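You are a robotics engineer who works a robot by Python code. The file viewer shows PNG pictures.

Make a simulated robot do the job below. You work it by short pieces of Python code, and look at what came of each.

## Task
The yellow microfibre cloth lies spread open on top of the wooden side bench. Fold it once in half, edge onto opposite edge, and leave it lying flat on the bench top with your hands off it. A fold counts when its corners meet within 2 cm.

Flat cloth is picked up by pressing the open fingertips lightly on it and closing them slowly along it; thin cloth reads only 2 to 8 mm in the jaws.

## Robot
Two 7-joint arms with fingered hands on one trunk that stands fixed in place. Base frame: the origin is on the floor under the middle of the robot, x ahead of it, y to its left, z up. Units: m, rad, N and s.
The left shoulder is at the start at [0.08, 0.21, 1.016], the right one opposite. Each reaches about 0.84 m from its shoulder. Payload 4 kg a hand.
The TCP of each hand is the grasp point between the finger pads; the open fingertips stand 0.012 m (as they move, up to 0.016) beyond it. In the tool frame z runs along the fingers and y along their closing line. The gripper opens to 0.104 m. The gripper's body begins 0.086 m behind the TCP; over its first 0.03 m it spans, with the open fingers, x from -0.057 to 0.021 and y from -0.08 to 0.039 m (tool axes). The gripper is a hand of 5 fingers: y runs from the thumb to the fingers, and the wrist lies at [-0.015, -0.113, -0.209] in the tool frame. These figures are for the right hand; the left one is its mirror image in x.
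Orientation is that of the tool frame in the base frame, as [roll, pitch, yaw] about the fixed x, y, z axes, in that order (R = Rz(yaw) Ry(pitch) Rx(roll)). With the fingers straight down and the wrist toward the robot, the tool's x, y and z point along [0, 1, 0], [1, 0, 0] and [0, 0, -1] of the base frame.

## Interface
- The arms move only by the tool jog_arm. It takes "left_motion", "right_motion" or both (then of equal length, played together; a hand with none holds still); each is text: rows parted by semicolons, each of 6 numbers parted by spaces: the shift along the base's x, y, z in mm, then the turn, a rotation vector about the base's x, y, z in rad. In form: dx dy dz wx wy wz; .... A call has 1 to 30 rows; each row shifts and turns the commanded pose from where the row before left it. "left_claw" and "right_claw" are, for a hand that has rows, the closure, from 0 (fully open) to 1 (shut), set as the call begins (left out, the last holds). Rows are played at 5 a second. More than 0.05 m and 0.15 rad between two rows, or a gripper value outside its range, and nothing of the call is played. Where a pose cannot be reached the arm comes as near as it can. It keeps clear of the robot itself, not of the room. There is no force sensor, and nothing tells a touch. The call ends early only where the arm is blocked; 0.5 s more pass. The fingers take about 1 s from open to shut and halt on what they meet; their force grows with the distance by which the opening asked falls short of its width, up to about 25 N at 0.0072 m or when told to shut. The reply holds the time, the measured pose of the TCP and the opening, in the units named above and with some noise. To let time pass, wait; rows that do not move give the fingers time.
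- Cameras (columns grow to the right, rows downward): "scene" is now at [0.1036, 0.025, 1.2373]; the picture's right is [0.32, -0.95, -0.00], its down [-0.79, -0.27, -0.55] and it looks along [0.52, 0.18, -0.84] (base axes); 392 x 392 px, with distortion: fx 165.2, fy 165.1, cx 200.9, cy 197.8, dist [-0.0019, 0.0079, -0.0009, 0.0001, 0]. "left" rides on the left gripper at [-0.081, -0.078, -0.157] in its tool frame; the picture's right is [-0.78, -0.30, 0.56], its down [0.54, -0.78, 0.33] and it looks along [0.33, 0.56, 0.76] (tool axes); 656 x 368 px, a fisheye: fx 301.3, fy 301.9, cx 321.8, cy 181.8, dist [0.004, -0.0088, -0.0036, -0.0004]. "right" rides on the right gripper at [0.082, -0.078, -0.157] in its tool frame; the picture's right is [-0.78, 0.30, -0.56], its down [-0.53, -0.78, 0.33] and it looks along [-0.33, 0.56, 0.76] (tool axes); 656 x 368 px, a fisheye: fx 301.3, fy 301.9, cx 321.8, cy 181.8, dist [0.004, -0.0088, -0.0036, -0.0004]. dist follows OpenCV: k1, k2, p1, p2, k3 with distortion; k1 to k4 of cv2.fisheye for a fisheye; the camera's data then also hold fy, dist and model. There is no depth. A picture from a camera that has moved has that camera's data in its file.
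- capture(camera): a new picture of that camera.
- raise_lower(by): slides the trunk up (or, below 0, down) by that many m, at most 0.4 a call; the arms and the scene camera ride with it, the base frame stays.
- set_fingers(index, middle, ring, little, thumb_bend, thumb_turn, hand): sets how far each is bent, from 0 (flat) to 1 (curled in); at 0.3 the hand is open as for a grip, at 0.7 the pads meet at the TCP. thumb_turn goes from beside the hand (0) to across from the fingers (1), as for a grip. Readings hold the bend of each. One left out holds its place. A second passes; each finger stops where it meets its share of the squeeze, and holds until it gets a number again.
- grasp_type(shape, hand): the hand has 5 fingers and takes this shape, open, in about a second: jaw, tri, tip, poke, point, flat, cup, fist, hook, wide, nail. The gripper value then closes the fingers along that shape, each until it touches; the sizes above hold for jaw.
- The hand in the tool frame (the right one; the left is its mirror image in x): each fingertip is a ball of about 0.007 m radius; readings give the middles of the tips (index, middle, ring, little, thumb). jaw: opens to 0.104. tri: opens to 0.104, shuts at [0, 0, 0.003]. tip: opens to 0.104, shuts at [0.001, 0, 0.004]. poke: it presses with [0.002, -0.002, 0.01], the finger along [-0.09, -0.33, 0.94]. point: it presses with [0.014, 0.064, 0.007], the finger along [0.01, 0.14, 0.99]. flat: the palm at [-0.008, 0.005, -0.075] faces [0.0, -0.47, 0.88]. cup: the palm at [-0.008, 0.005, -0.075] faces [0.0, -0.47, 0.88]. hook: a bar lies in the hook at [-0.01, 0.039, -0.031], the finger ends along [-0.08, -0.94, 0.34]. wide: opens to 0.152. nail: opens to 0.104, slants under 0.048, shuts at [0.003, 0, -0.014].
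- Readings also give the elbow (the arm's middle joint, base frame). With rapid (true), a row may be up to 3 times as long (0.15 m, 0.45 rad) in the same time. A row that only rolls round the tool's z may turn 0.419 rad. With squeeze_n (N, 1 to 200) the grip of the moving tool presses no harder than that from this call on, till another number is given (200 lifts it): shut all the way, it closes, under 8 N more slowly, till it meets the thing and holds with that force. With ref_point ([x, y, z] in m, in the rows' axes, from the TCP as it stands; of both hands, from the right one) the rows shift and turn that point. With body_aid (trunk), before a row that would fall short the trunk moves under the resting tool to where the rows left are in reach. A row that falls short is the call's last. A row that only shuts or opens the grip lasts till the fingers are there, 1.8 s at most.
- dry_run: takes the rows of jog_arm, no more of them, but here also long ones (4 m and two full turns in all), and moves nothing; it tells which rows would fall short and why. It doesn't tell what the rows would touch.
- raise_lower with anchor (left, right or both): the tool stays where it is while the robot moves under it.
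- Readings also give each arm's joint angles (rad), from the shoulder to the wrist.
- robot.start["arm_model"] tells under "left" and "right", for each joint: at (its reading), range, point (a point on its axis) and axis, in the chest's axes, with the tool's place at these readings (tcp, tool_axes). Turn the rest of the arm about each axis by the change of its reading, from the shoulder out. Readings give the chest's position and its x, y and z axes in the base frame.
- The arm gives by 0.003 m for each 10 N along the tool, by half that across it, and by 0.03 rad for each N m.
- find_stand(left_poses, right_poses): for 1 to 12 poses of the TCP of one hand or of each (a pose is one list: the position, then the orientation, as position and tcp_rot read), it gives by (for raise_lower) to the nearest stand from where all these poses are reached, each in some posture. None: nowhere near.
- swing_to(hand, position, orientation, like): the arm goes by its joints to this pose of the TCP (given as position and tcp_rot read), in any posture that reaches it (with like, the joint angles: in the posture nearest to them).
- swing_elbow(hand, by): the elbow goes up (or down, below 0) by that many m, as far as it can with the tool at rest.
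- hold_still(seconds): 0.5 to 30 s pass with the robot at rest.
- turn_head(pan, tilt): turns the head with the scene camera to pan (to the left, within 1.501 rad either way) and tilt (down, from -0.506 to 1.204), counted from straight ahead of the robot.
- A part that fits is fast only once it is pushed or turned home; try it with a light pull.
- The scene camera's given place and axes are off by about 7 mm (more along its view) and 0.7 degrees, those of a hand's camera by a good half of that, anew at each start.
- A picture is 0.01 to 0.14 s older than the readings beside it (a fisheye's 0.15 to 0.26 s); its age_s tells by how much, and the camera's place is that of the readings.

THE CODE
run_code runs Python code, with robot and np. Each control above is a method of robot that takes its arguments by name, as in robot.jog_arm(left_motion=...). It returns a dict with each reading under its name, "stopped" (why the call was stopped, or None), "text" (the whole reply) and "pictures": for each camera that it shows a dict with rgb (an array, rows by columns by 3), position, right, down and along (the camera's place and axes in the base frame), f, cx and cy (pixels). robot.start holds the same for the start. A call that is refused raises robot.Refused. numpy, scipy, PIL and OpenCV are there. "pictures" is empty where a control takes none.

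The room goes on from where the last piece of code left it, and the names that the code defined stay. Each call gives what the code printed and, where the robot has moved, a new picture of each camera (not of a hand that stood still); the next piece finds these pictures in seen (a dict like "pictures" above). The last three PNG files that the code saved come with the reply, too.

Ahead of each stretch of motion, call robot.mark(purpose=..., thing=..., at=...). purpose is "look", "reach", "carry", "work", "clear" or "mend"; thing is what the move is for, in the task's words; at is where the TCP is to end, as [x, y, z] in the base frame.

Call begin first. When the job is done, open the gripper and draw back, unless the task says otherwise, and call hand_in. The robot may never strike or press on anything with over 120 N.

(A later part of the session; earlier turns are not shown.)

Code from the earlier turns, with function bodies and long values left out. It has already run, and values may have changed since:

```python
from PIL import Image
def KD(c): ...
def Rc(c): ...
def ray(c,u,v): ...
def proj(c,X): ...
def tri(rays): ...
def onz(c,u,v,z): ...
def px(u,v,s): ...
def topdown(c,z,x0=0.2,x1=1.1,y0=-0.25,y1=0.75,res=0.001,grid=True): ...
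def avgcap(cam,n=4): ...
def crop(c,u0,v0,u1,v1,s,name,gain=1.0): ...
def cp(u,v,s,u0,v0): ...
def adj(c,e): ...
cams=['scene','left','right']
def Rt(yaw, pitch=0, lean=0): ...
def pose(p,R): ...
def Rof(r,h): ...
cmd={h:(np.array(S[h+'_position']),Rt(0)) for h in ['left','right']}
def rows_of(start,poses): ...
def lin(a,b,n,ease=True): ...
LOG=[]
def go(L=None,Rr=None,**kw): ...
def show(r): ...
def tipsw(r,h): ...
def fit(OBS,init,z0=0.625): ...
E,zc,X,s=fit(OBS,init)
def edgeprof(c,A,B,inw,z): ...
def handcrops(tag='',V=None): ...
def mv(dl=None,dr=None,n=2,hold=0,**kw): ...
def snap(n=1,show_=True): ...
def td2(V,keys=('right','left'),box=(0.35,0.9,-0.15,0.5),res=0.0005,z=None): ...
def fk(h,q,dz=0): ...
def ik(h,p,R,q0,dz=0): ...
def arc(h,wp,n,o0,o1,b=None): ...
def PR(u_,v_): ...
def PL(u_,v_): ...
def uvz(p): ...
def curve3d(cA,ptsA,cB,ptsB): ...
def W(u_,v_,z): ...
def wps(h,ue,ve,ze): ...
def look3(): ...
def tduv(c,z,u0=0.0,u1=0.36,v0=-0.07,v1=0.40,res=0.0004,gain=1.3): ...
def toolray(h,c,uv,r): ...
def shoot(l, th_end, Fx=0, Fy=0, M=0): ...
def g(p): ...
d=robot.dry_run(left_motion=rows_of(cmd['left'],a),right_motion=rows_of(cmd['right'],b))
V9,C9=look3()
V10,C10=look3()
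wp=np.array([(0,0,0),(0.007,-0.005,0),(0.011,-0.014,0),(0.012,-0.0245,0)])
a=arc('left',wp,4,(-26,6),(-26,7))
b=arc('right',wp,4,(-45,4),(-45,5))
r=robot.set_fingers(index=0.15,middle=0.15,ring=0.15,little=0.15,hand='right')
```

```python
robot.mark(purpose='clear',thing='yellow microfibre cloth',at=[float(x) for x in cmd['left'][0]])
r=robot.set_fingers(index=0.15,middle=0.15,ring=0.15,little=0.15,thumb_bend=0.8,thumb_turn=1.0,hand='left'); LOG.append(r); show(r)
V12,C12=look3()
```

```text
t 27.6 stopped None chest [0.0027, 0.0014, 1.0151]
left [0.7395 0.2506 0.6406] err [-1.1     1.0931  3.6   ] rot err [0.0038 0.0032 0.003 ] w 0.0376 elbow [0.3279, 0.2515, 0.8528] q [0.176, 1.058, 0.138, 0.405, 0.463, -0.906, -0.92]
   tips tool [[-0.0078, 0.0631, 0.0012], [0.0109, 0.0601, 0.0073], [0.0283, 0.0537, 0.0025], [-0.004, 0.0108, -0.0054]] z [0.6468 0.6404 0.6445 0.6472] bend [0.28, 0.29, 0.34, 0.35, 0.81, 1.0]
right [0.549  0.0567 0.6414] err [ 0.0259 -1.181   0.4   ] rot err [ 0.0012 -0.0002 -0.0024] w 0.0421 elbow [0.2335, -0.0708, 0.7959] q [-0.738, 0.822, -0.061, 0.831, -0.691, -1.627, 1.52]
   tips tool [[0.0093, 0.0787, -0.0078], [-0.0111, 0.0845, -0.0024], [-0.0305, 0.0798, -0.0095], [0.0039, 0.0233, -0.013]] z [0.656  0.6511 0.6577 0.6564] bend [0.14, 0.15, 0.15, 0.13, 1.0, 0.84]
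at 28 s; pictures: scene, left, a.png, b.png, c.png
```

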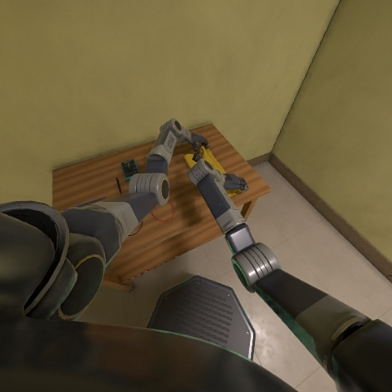

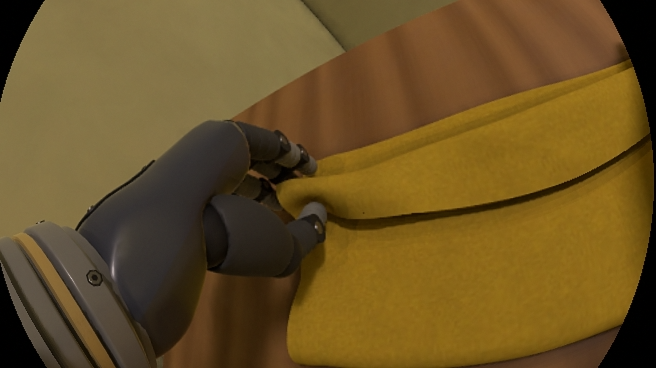

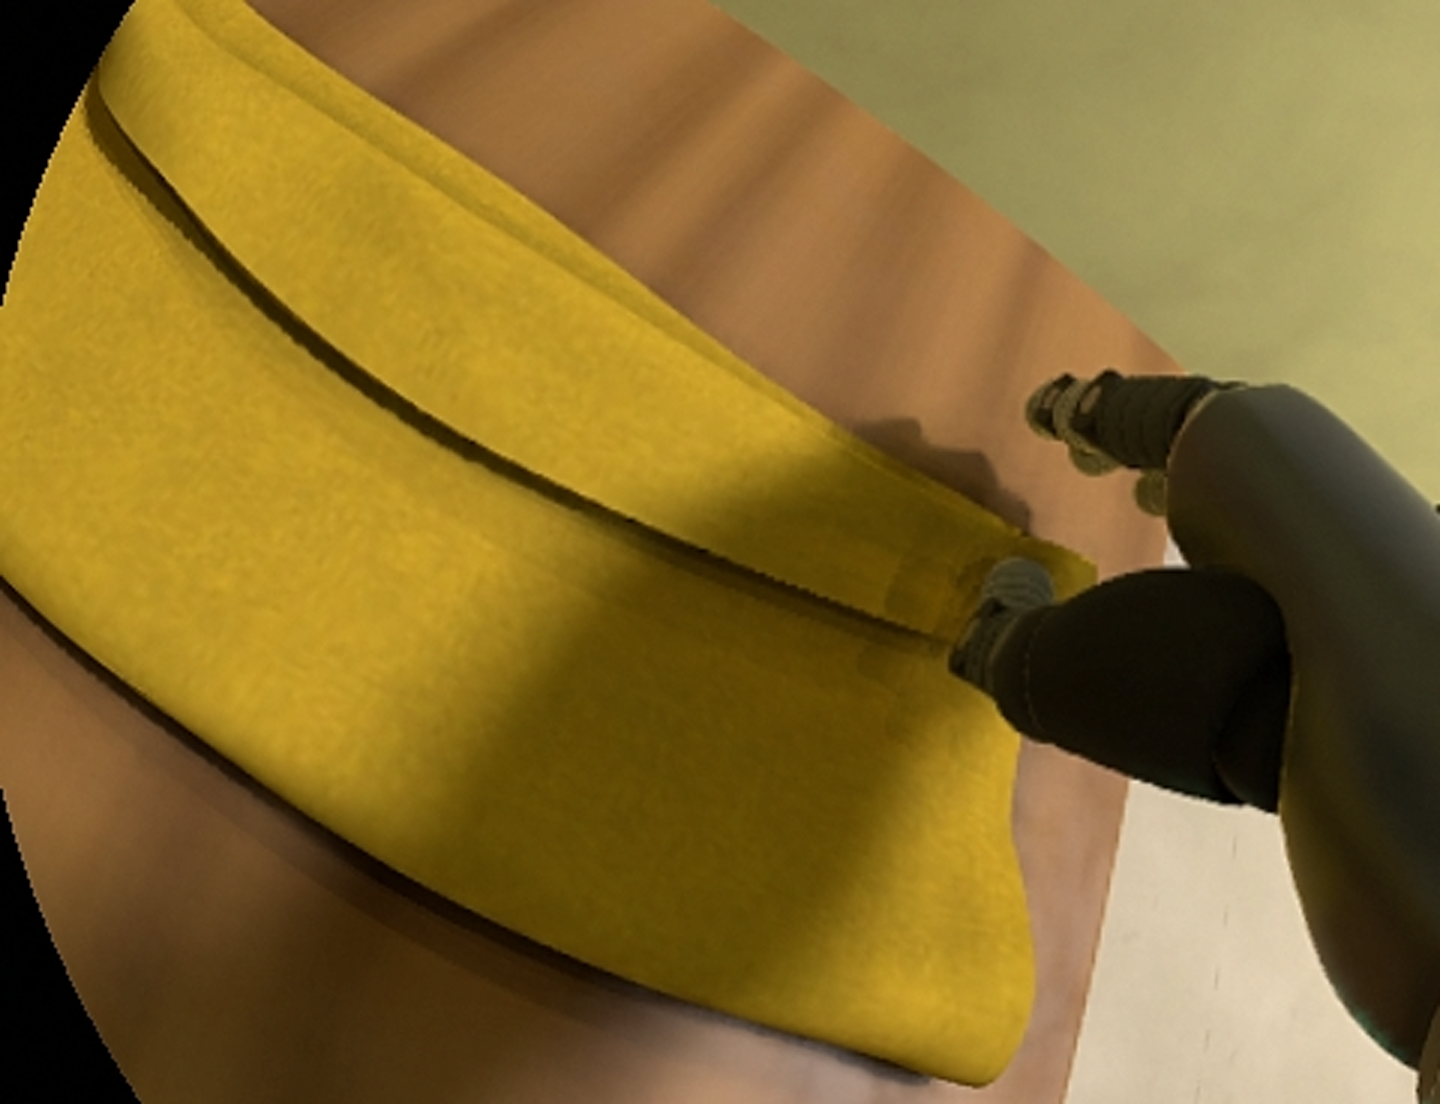

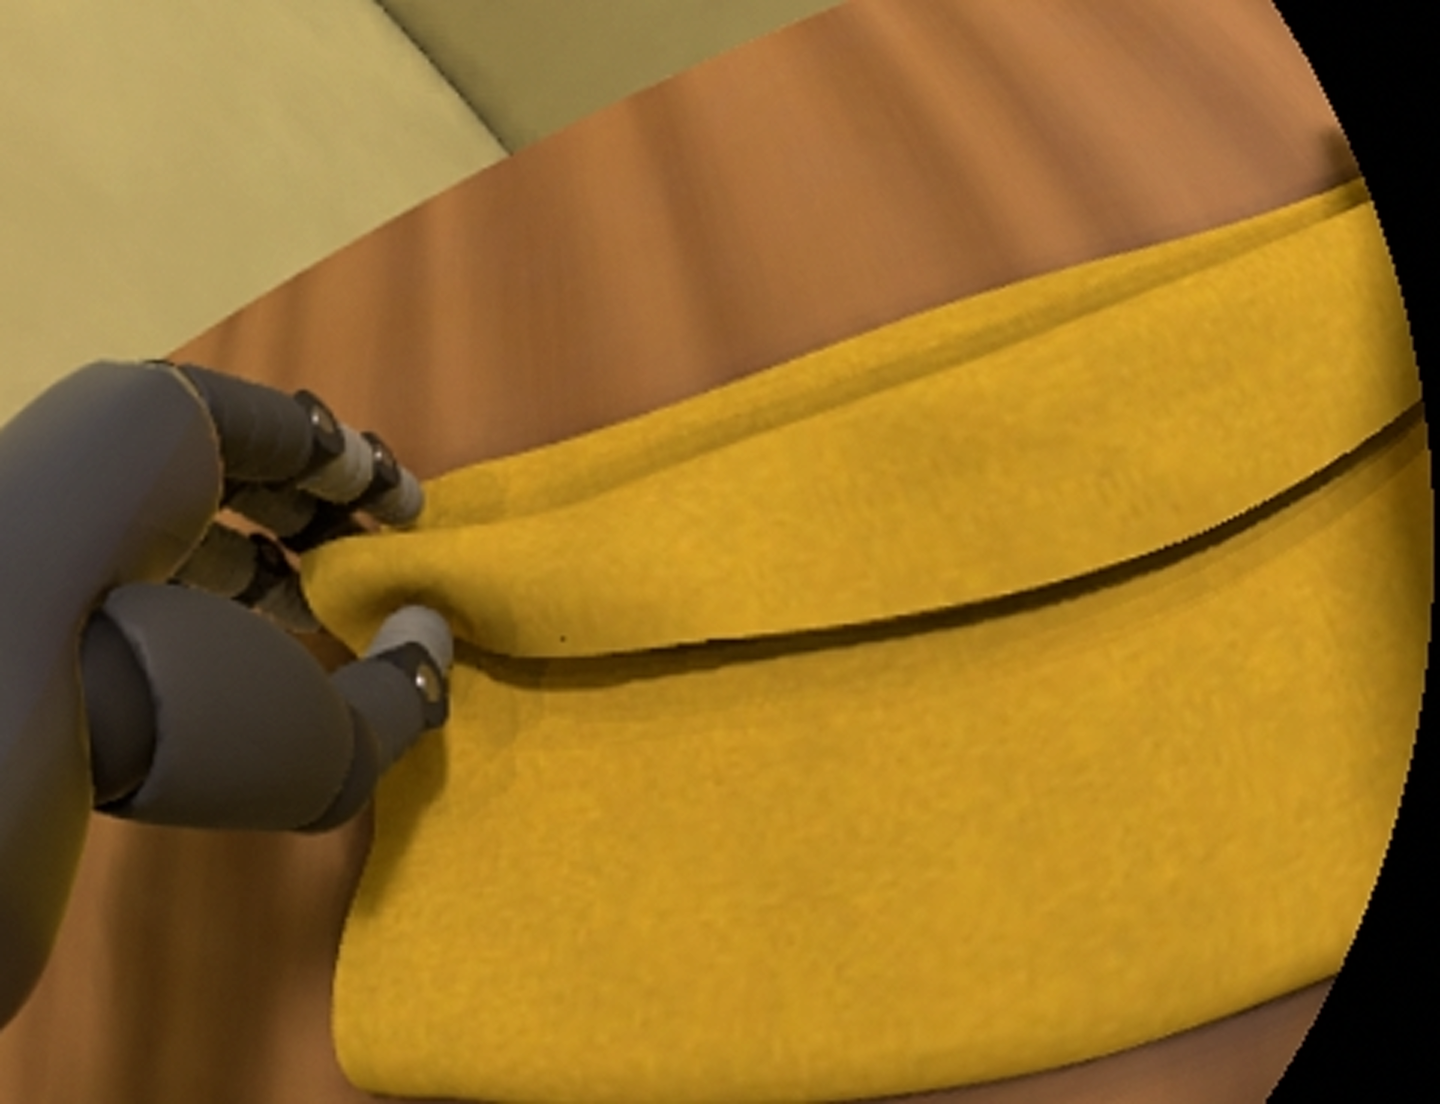

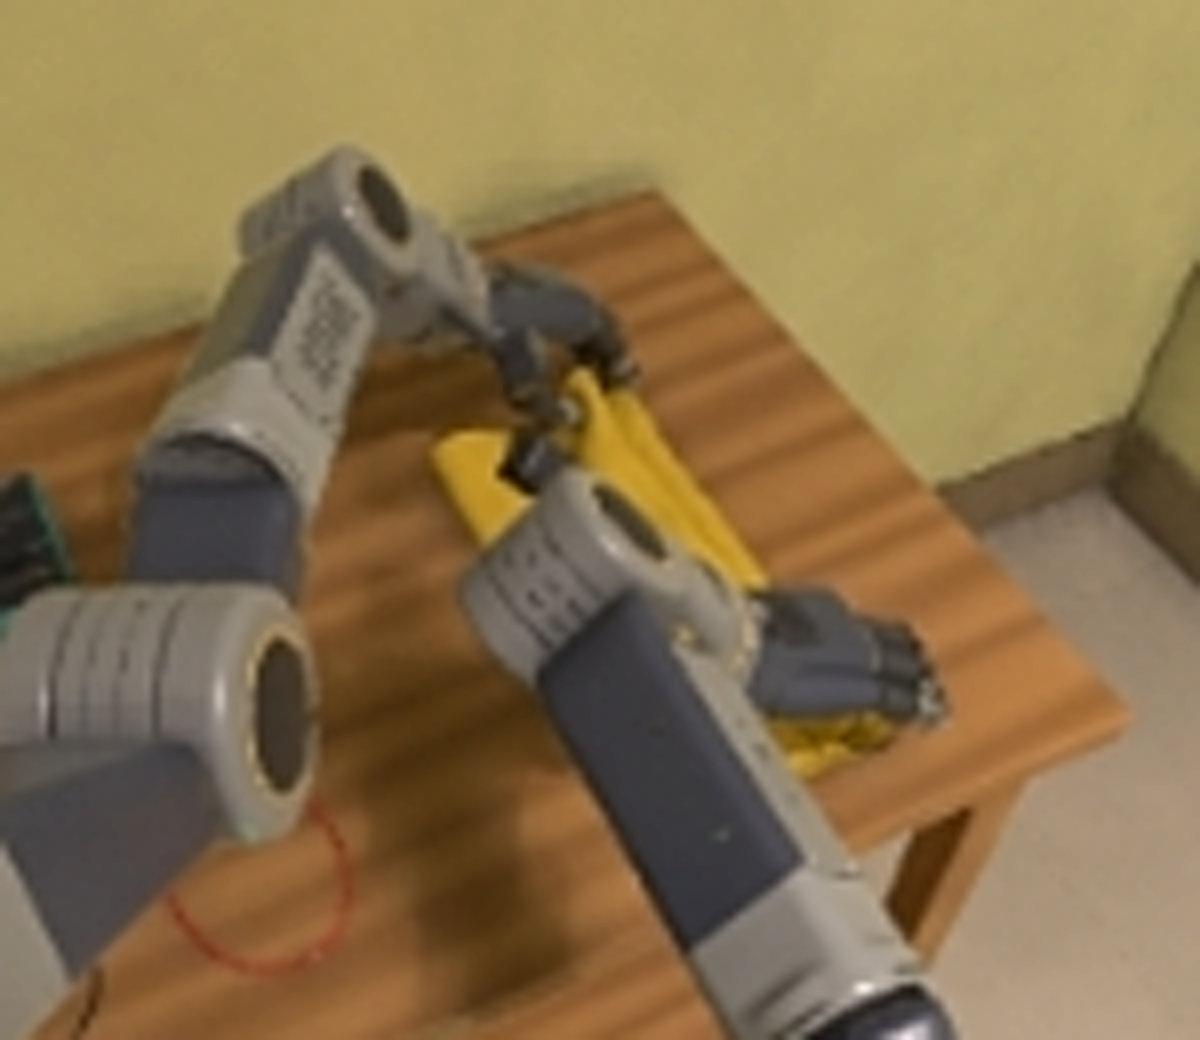

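```python
wl=np.array([0.015,-0.113,-0.209])
p0,R0=cmd['left']; wrist=p0+R0@wl
a=[]
for t in [0.12,0.28,0.46,0.64,0.82,1.0]:
    R_=Rt(-26-5*t,7+16*t); a.append((wrist+np.array([0,0,-0.010*np.sin(np.pi*min(t,1))*0.8+0.008*t*t])-R_@wl,R_))
base={h:cmd[h][0].copy() for h in cmd}
b=arc('right',np.array([(0,0,0),(0.015,0.003,0),(0.030,0.018,0),(0.040,0.045,0)]),6,(-45,5),(-45,5))
print([uvz(p_).round(3).tolist() for p_,_ in a],[uvz(p_).round(3).tolist() for p_,_ in b])
d=robot.dry_run(left_motion=rows_of(cmd['left'],a),right_motion=rows_of(cmd['right'],b)); print(d['text'])
if d['text'].startswith('every row'):
    robot.mark(purpose='work',thing='yellow microfibre cloth',at=[float(x) for x in a[-1][0]])
    r=go(a,b)
V13,C13=look3()
```

```text
[[0.195, 0.299, 0.639], [0.204, 0.299, 0.643], [0.213, 0.299, 0.65], [0.222, 0.299, 0.661], [0.23, 0.299, 0.674], [0.238, 0.298, 0.69]] [[0.198, 0.027, 0.642], [0.208, 0.027, 0.646], [0.217, 0.027, 0.656], [0.223, 0.027, 0.667], [0.227, 0.027, 0.677], [0.229, 0.027, 0.686]]
every row is in reach
left fingertips at the last pose, as now bent (base frame): [[0.82, 0.178, 0.716], [0.83, 0.195, 0.71], [0.833, 0.213, 0.711], [0.833, 0.231, 0.728], [0.779, 0.208, 0.702]]
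right fingertips at the last pose, as now bent (base frame): [[0.638, -0.019, 0.701], [0.628, -0.037, 0.696], [0.611, -0.047, 0.702], [0.589, -0.05, 0.719], [0.595, 0.017, 0.701]]
t 29.4 stopped None chest [0.004, 0.0002, 1.0152]
left [0.7745 0.2148 0.6936] err [-0.4091 -0.0314  3.162 ] rot err [-0.0027  0.0014 -0.0027] w 0.0618 elbow [0.3285, 0.2382, 0.8549] q [0.147, 1.066, 0.278, 0.422, 0.716, -0.869, -1.222]
   tips tool [[-0.0094, 0.0798, -0.0085], [0.0115, 0.0839, -0.0026], [0.0304, 0.0804, -0.0089], [-0.008, 0.003, -0.0013]] z [0.7326 0.7288 0.7331 0.696 ] bend [0.14, 0.15, 0.15, 0.15, 0.83, 0.79]
right [0.5769 0.0296 0.6851] err [-0.3583  0.0033 -0.9   ] rot err [ 0.0012 -0.0002 -0.0024] w 0.0421 elbow [0.2509, -0.0782, 0.8073] q [-0.661, 0.867, -0.056, 0.906, -0.691, -1.665, 1.382]
   tips tool [[0.0093, 0.0787, -0.0078], [-0.0111, 0.0845, -0.0024], [-0.0305, 0.0798, -0.0095], [0.0039, 0.0233, -0.013]] z [0.6997 0.6948 0.7014 0.7001] bend [0.14, 0.15, 0.15, 0.13, 1.0, 0.84]
at 29 s; pictures: scene, right, left, a.png, b.png, c.png
```

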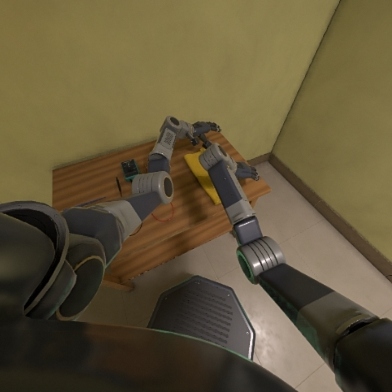

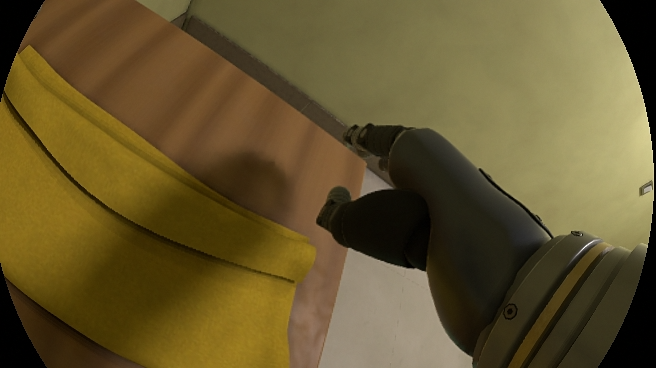

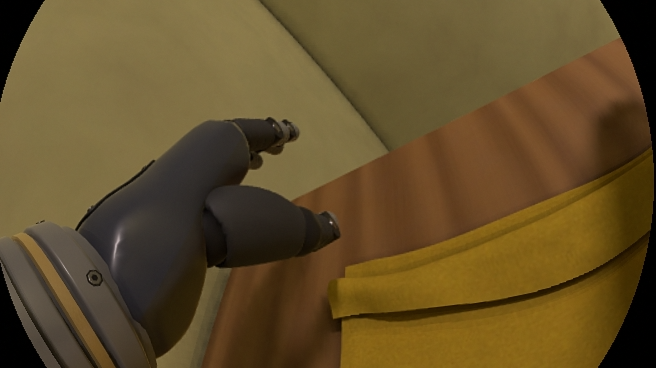

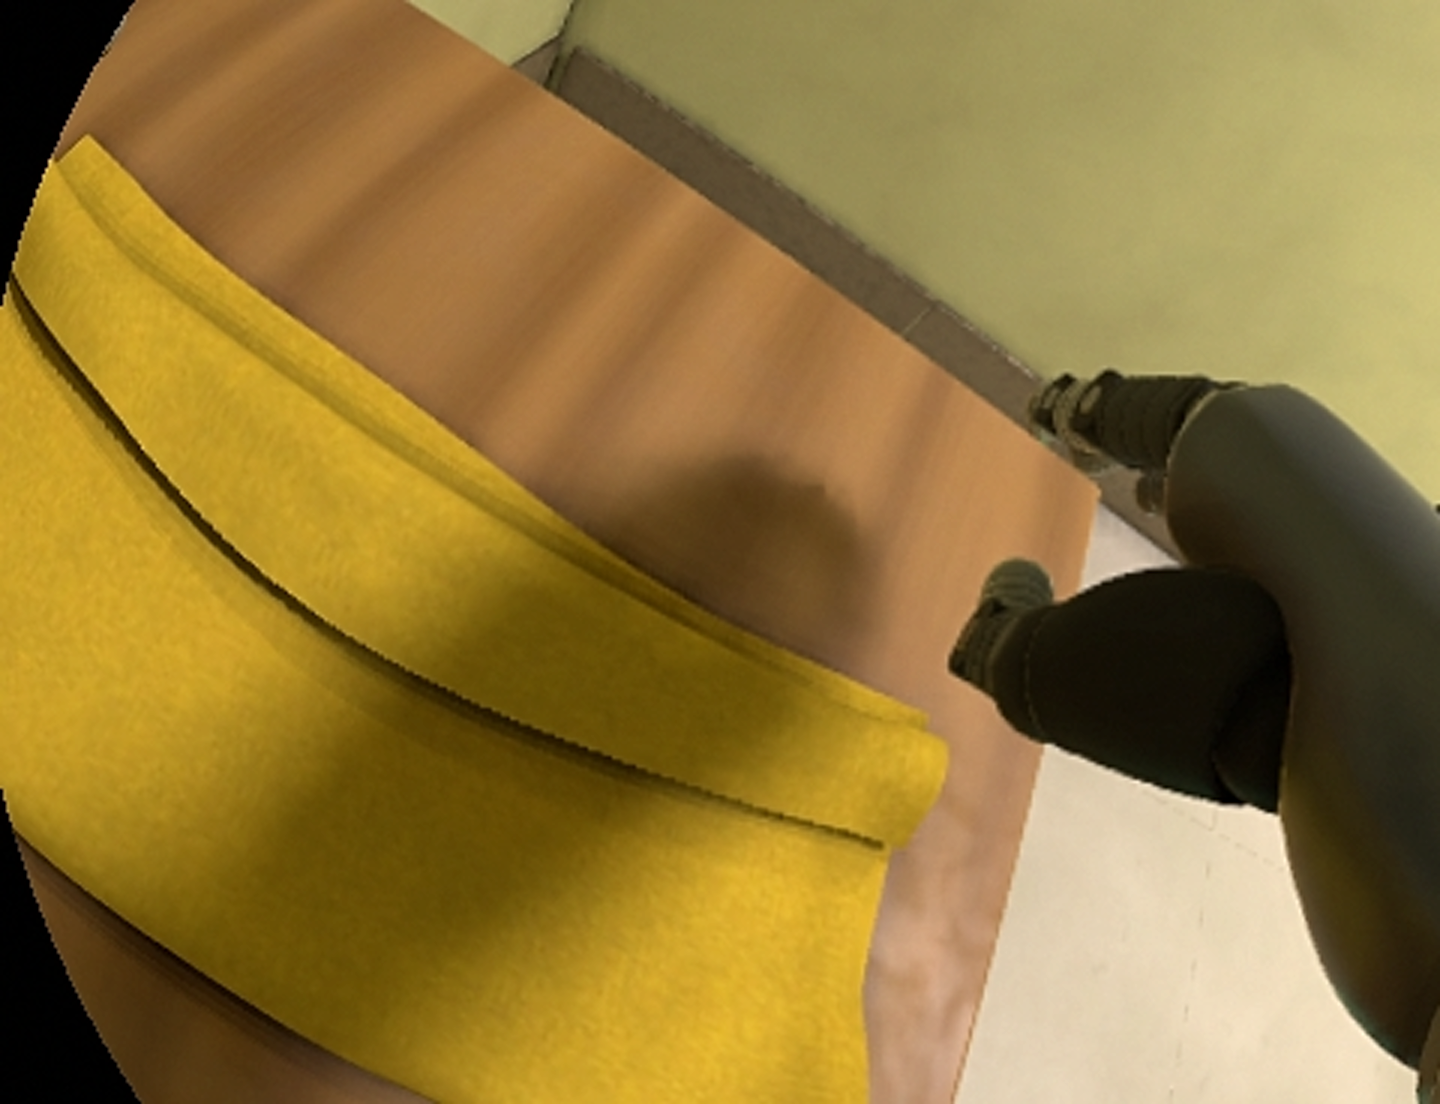

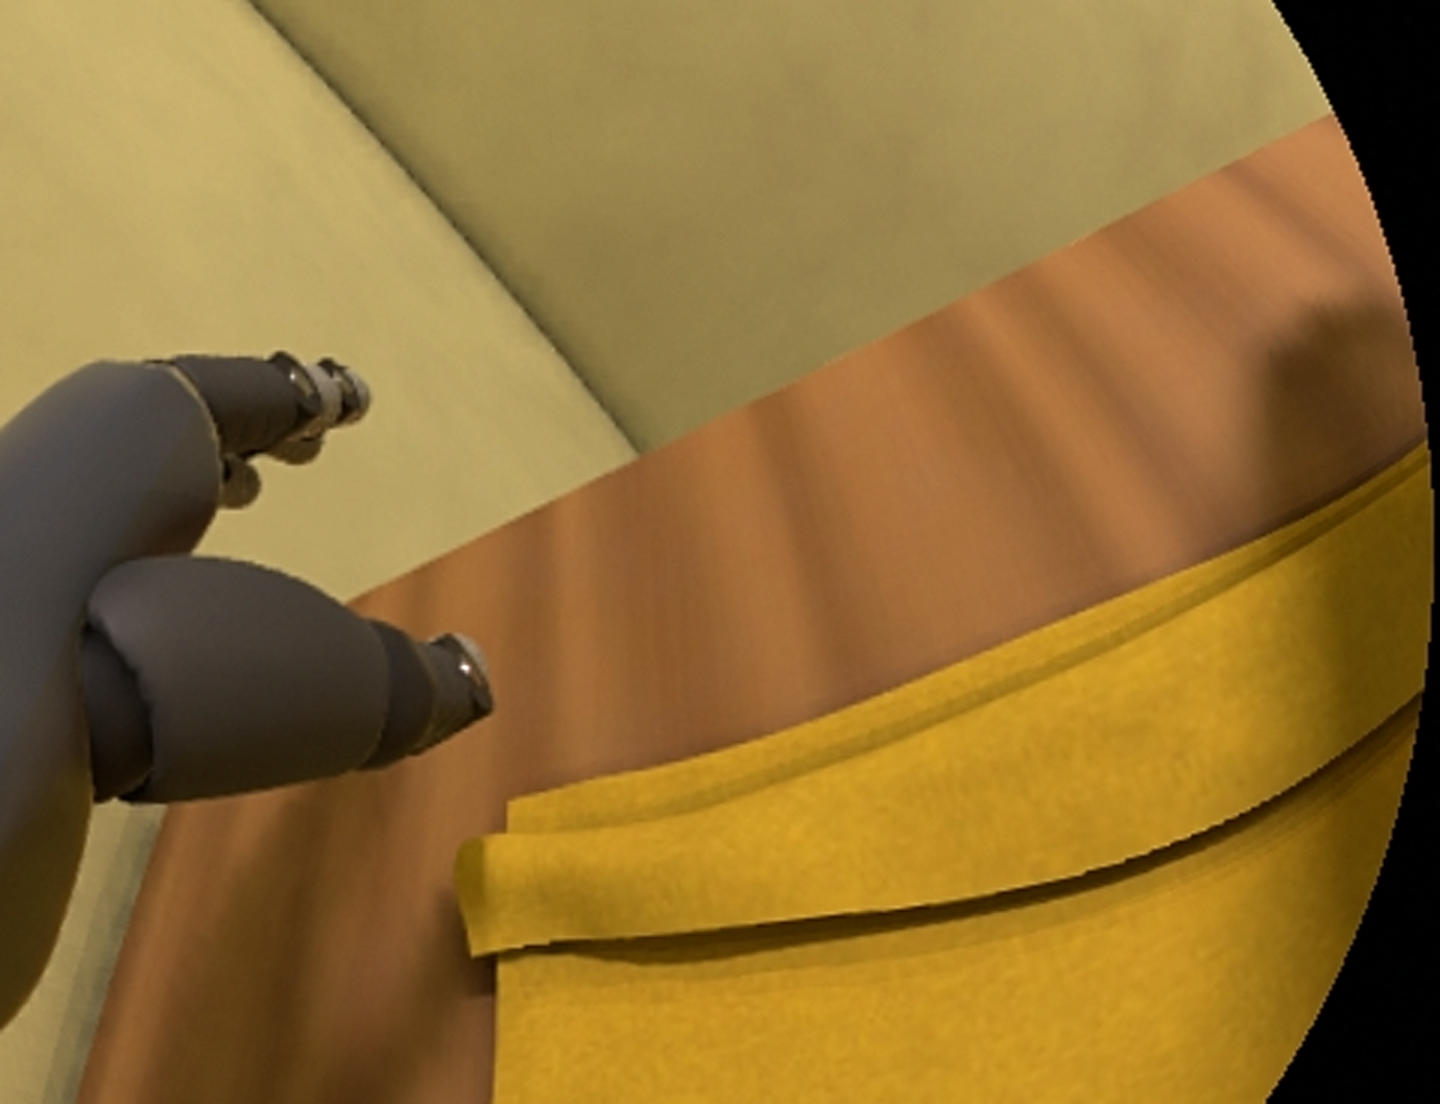

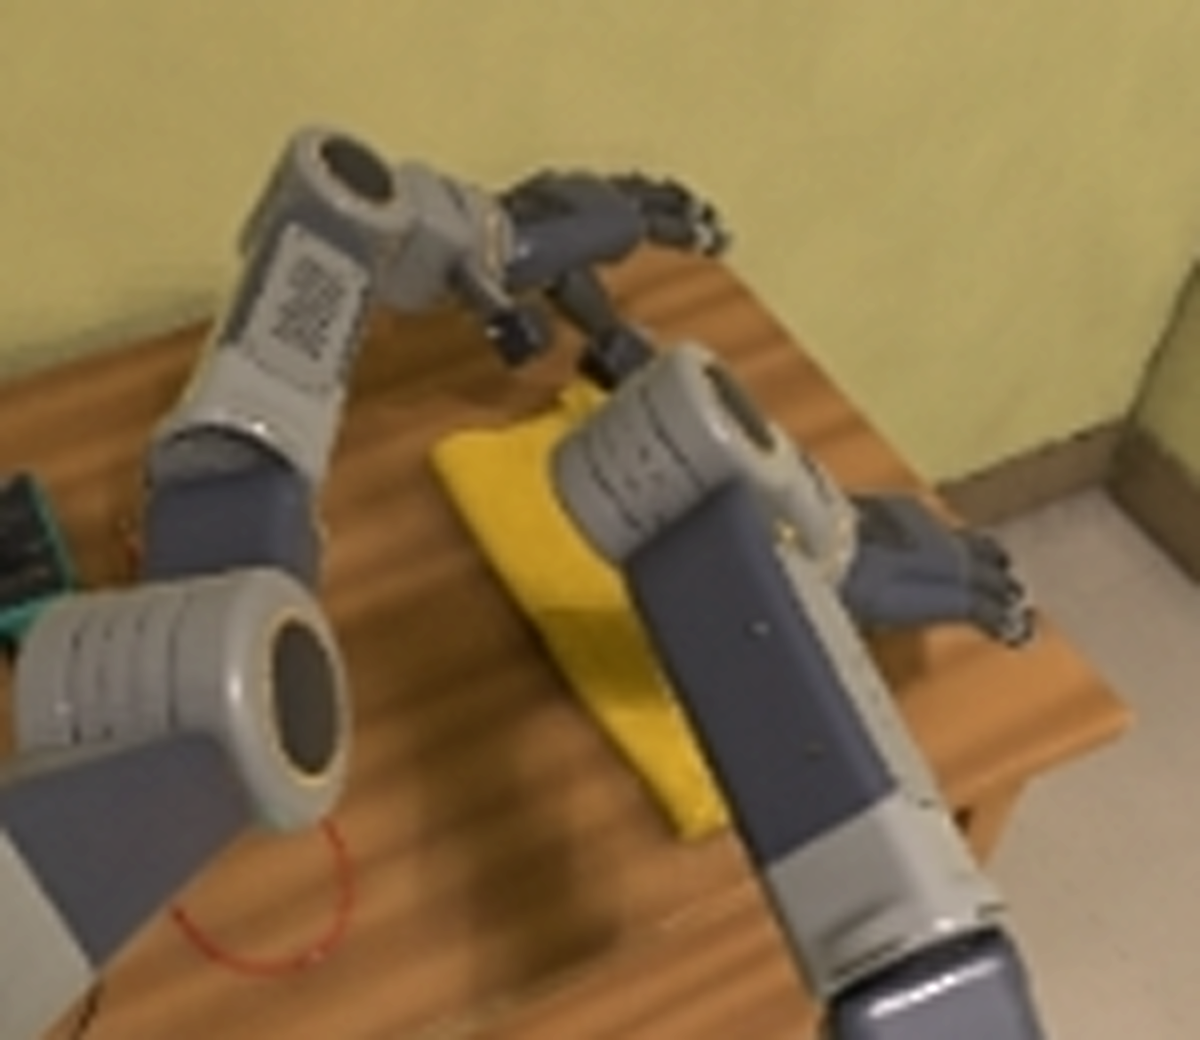

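```python
Image.fromarray(tduv(C13['right'],0.632,u0=0.05,u1=0.33,res=0.00035)).save('a.png'); Image.fromarray(tduv(C13['left'],0.632,u0=0.05,u1=0.33,res=0.00035)).save('b.png')
for h in ['left','right']: print(h,uvz(np.array(LOG[-1][h+'_position'])),'cam',uvz(C13[h]['position']))
eR=[(15,275),(90,385),(170,482),(250,562),(340,630),(450,692),(600,755),(750,803),(884,843)]
eL=[(472,956),(550,942),(700,930),(900,907),(1100,866),(1250,807),(1340,752),(1420,692)]
print('edge'); curve3d(C13['right'],[PR(*p_) for p_ in eR],C13['left'],[PL(*p_) for p_ in eL])
for nm,c,pts in [('edgeR',C13['right'],[PR(*p_) for p_ in eR]),('edgeL',C13['left'],[PL(*p_) for p_ in eL]),('crestR',C13['right'],[PR(60,175),PR(150,275),PR(400,450),PR(650,610),PR(935,733)]),('crestL',C13['left'],[PL(480,836),PL(620,825),PL(850,755),PL(1150,625),PL(1400,482)]),('corner',C13['left'],[PL(508,801)]),('corner',C13['right'],[PR(88,135),PR(930,714)])]:
    print(nm)
    for p_ in pts:
        o,d=ray(c,*p_); print('  ',[uvz(o+d*(z-o[2])/d[2]).round(3).tolist() for z in (0.6244,0.635,0.645,0.655)])
crop(C13['left'],310,250,400,340,12,'c.png',1.4)
```

```text
left [0.2375 0.2974 0.6936] cam [0.1285 0.1874 0.8016]
right [0.2287 0.0267 0.6851] cam [0.1374 0.1093 0.8365]
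edge
[[0.208, 0.299, 0.627]]
[[0.199, 0.245, 0.634]]
[[0.194, 0.207, 0.634]]
[[0.192, 0.178, 0.633]]
[[0.191, 0.151, 0.633]]
[[0.192, 0.122, 0.637]]
[]
[]
[]
edgeR
   [[0.209, 0.302, 0.624], [0.206, 0.292, 0.635], [0.202, 0.283, 0.645], [0.199, 0.274, 0.655]]
   [[0.202, 0.251, 0.624], [0.199, 0.244, 0.635], [0.196, 0.237, 0.645], [0.193, 0.23, 0.655]]
   [[0.197, 0.212, 0.624], [0.194, 0.207, 0.635], [0.191, 0.202, 0.645], [0.188, 0.197, 0.655]]
   [[0.194, 0.181, 0.624], [0.191, 0.177, 0.635], [0.188, 0.174, 0.645], [0.186, 0.171, 0.655]]
   [[0.193, 0.153, 0.624], [0.191, 0.15, 0.635], [0.188, 0.148, 0.645], [0.185, 0.146, 0.655]]
   [[0.196, 0.122, 0.624], [0.193, 0.122, 0.635], [0.19, 0.121, 0.645], [0.187, 0.12, 0.655]]
   [[0.202, 0.084, 0.624], [0.199, 0.085, 0.635], [0.195, 0.086, 0.645], [0.192, 0.087, 0.655]]
   [[0.21, 0.044, 0.624], [0.206, 0.047, 0.635], [0.203, 0.051, 0.645], [0.199, 0.054, 0.655]]
   [[0.217, 0.005, 0.624], [0.213, 0.01, 0.635], [0.209, 0.015, 0.645], [0.205, 0.02, 0.655]]
edgeL
   [[0.21, 0.334, 0.624], [0.205, 0.325, 0.635], [0.201, 0.317, 0.645], [0.196, 0.308, 0.655]]
   [[0.21, 0.309, 0.624], [0.206, 0.302, 0.635], [0.201, 0.295, 0.645], [0.196, 0.288, 0.655]]
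   [[0.206, 0.269, 0.624], [0.201, 0.264, 0.635], [0.197, 0.259, 0.645], [0.193, 0.255, 0.655]]
   [[0.2, 0.223, 0.624], [0.196, 0.221, 0.635], [0.192, 0.219, 0.645], [0.188, 0.217, 0.655]]
   [[0.195, 0.181, 0.624], [0.191, 0.182, 0.635], [0.187, 0.182, 0.645], [0.184, 0.182, 0.655]]
   [[0.194, 0.148, 0.624], [0.19, 0.151, 0.635], [0.187, 0.153, 0.645], [0.183, 0.155, 0.655]]
   [[0.196, 0.126, 0.624], [0.192, 0.129, 0.635], [0.188, 0.133, 0.645], [0.185, 0.136, 0.655]]
   [[0.199, 0.102, 0.624], [0.195, 0.107, 0.635], [0.191, 0.112, 0.645], [0.187, 0.117, 0.655]]
crestR
   [[0.242, 0.322, 0.624], [0.236, 0.311, 0.635], [0.231, 0.301, 0.645], [0.227, 0.291, 0.655]]
   [[0.237, 0.263, 0.624], [0.232, 0.255, 0.635], [0.227, 0.248, 0.645], [0.223, 0.24, 0.655]]
   [[0.241, 0.167, 0.624], [0.236, 0.164, 0.635], [0.231, 0.161, 0.645], [0.226, 0.159, 0.655]]
   [[0.242, 0.089, 0.624], [0.237, 0.09, 0.635], [0.232, 0.091, 0.645], [0.227, 0.092, 0.655]]
   [[0.255, 0.0, 0.624], [0.249, 0.006, 0.635], [0.243, 0.011, 0.645], [0.238, 0.016, 0.655]]
crestL
   [[0.247, 0.336, 0.624], [0.24, 0.327, 0.635], [0.233, 0.319, 0.645], [0.227, 0.31, 0.655]]
   [[0.239, 0.291, 0.624], [0.233, 0.284, 0.635], [0.226, 0.279, 0.645], [0.22, 0.273, 0.655]]
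   [[0.239, 0.229, 0.624], [0.233, 0.227, 0.635], [0.226, 0.225, 0.645], [0.22, 0.222, 0.655]]
   [[0.243, 0.154, 0.624], [0.236, 0.156, 0.635], [0.229, 0.158, 0.645], [0.223, 0.16, 0.655]]
   [[0.246, 0.078, 0.624], [0.239, 0.085, 0.635], [0.232, 0.091, 0.645], [0.225, 0.097, 0.655]]
corner
   [[0.256, 0.327, 0.624], [0.249, 0.319, 0.635], [0.241, 0.311, 0.645], [0.234, 0.303, 0.655]]
corner
   [[0.258, 0.328, 0.624], [0.252, 0.317, 0.635], [0.246, 0.307, 0.645], [0.241, 0.297, 0.655]]
   [[0.26, 0.004, 0.624], [0.253, 0.009, 0.635], [0.248, 0.014, 0.645], [0.242, 0.019, 0.655]]
at 29 s; pictures: a.png, b.png, c.png
```

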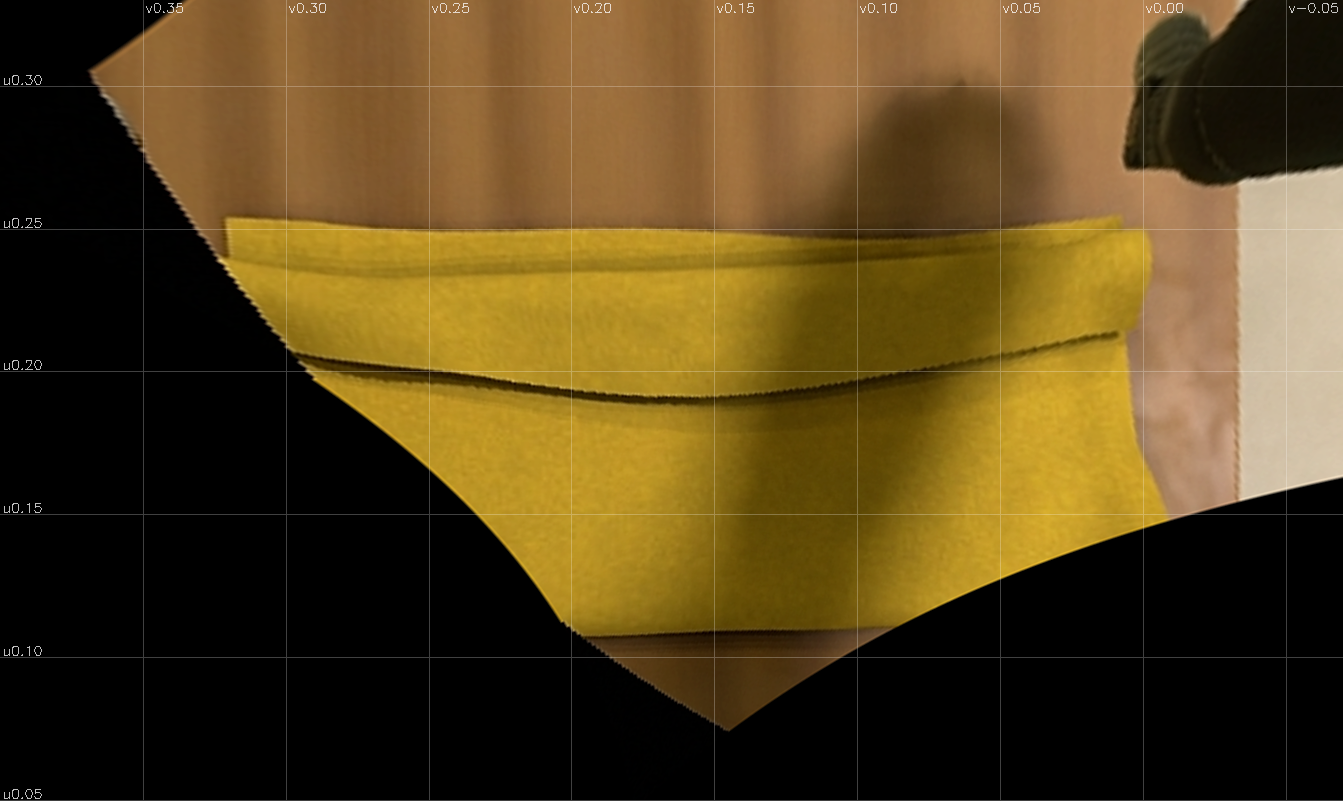

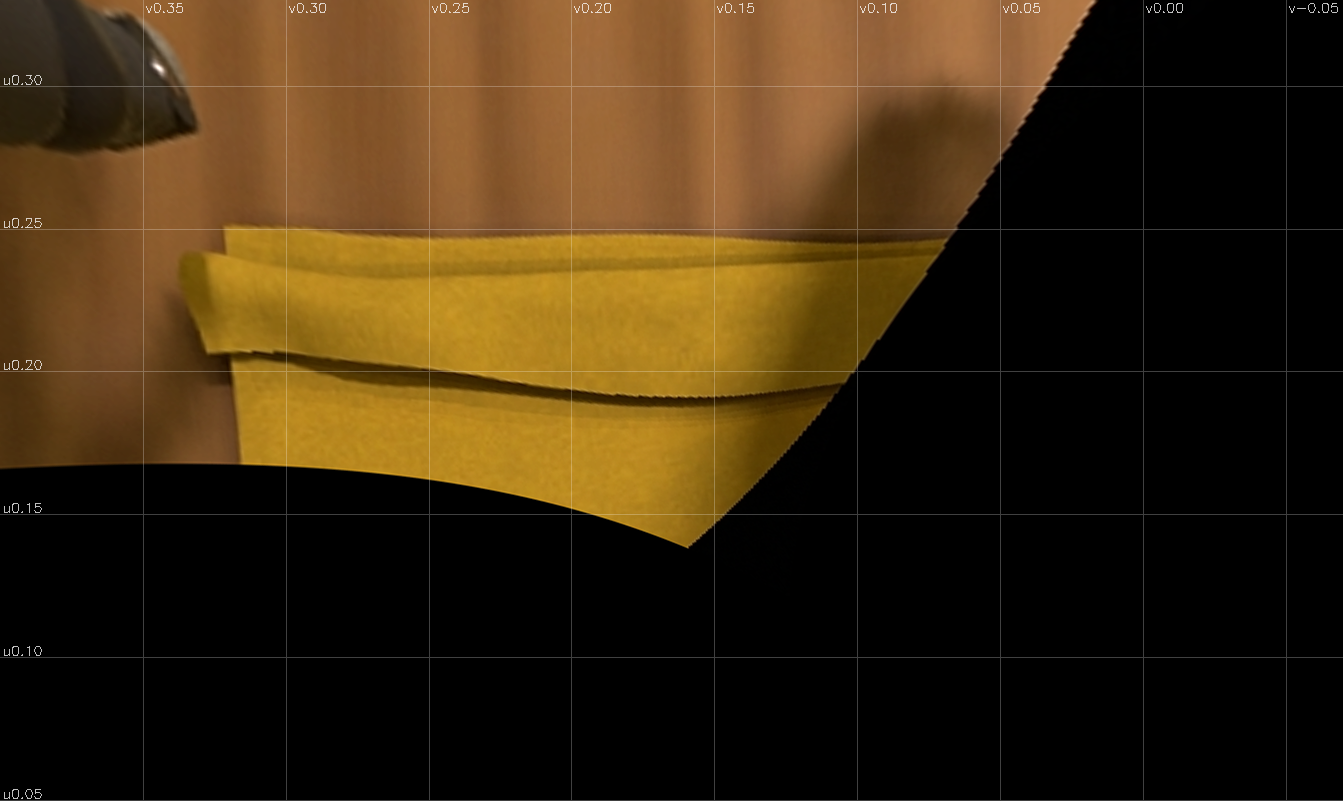

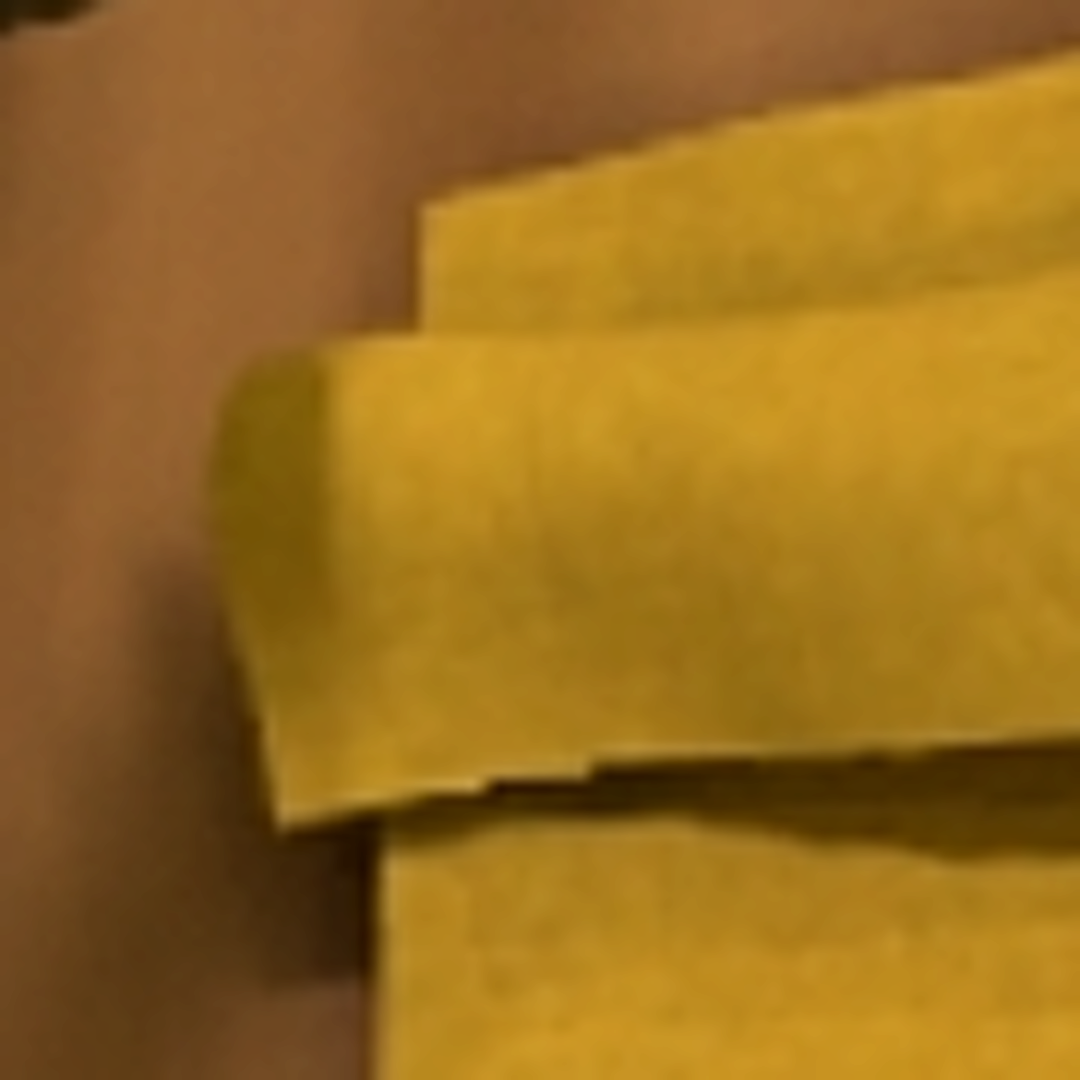

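```python
r=robot.hold_still(seconds=3); LOG.append(r)
V14={k:avgcap(k,3) for k in cams}; C14={k:adj(V14[k],E[k]) for k in cams}
Image.fromarray(tduv(C14['right'],0.632,u0=0.05,u1=0.33,res=0.00035)).save('a.png'); Image.fromarray(tduv(C14['left'],0.632,u0=0.05,u1=0.33,res=0.00035)).save('b.png')
crop(C14['right'],250,210,340,310,11,'c.png',1.5)
```

```text
at 32 s; pictures: scene, a.png, b.png, c.png
```

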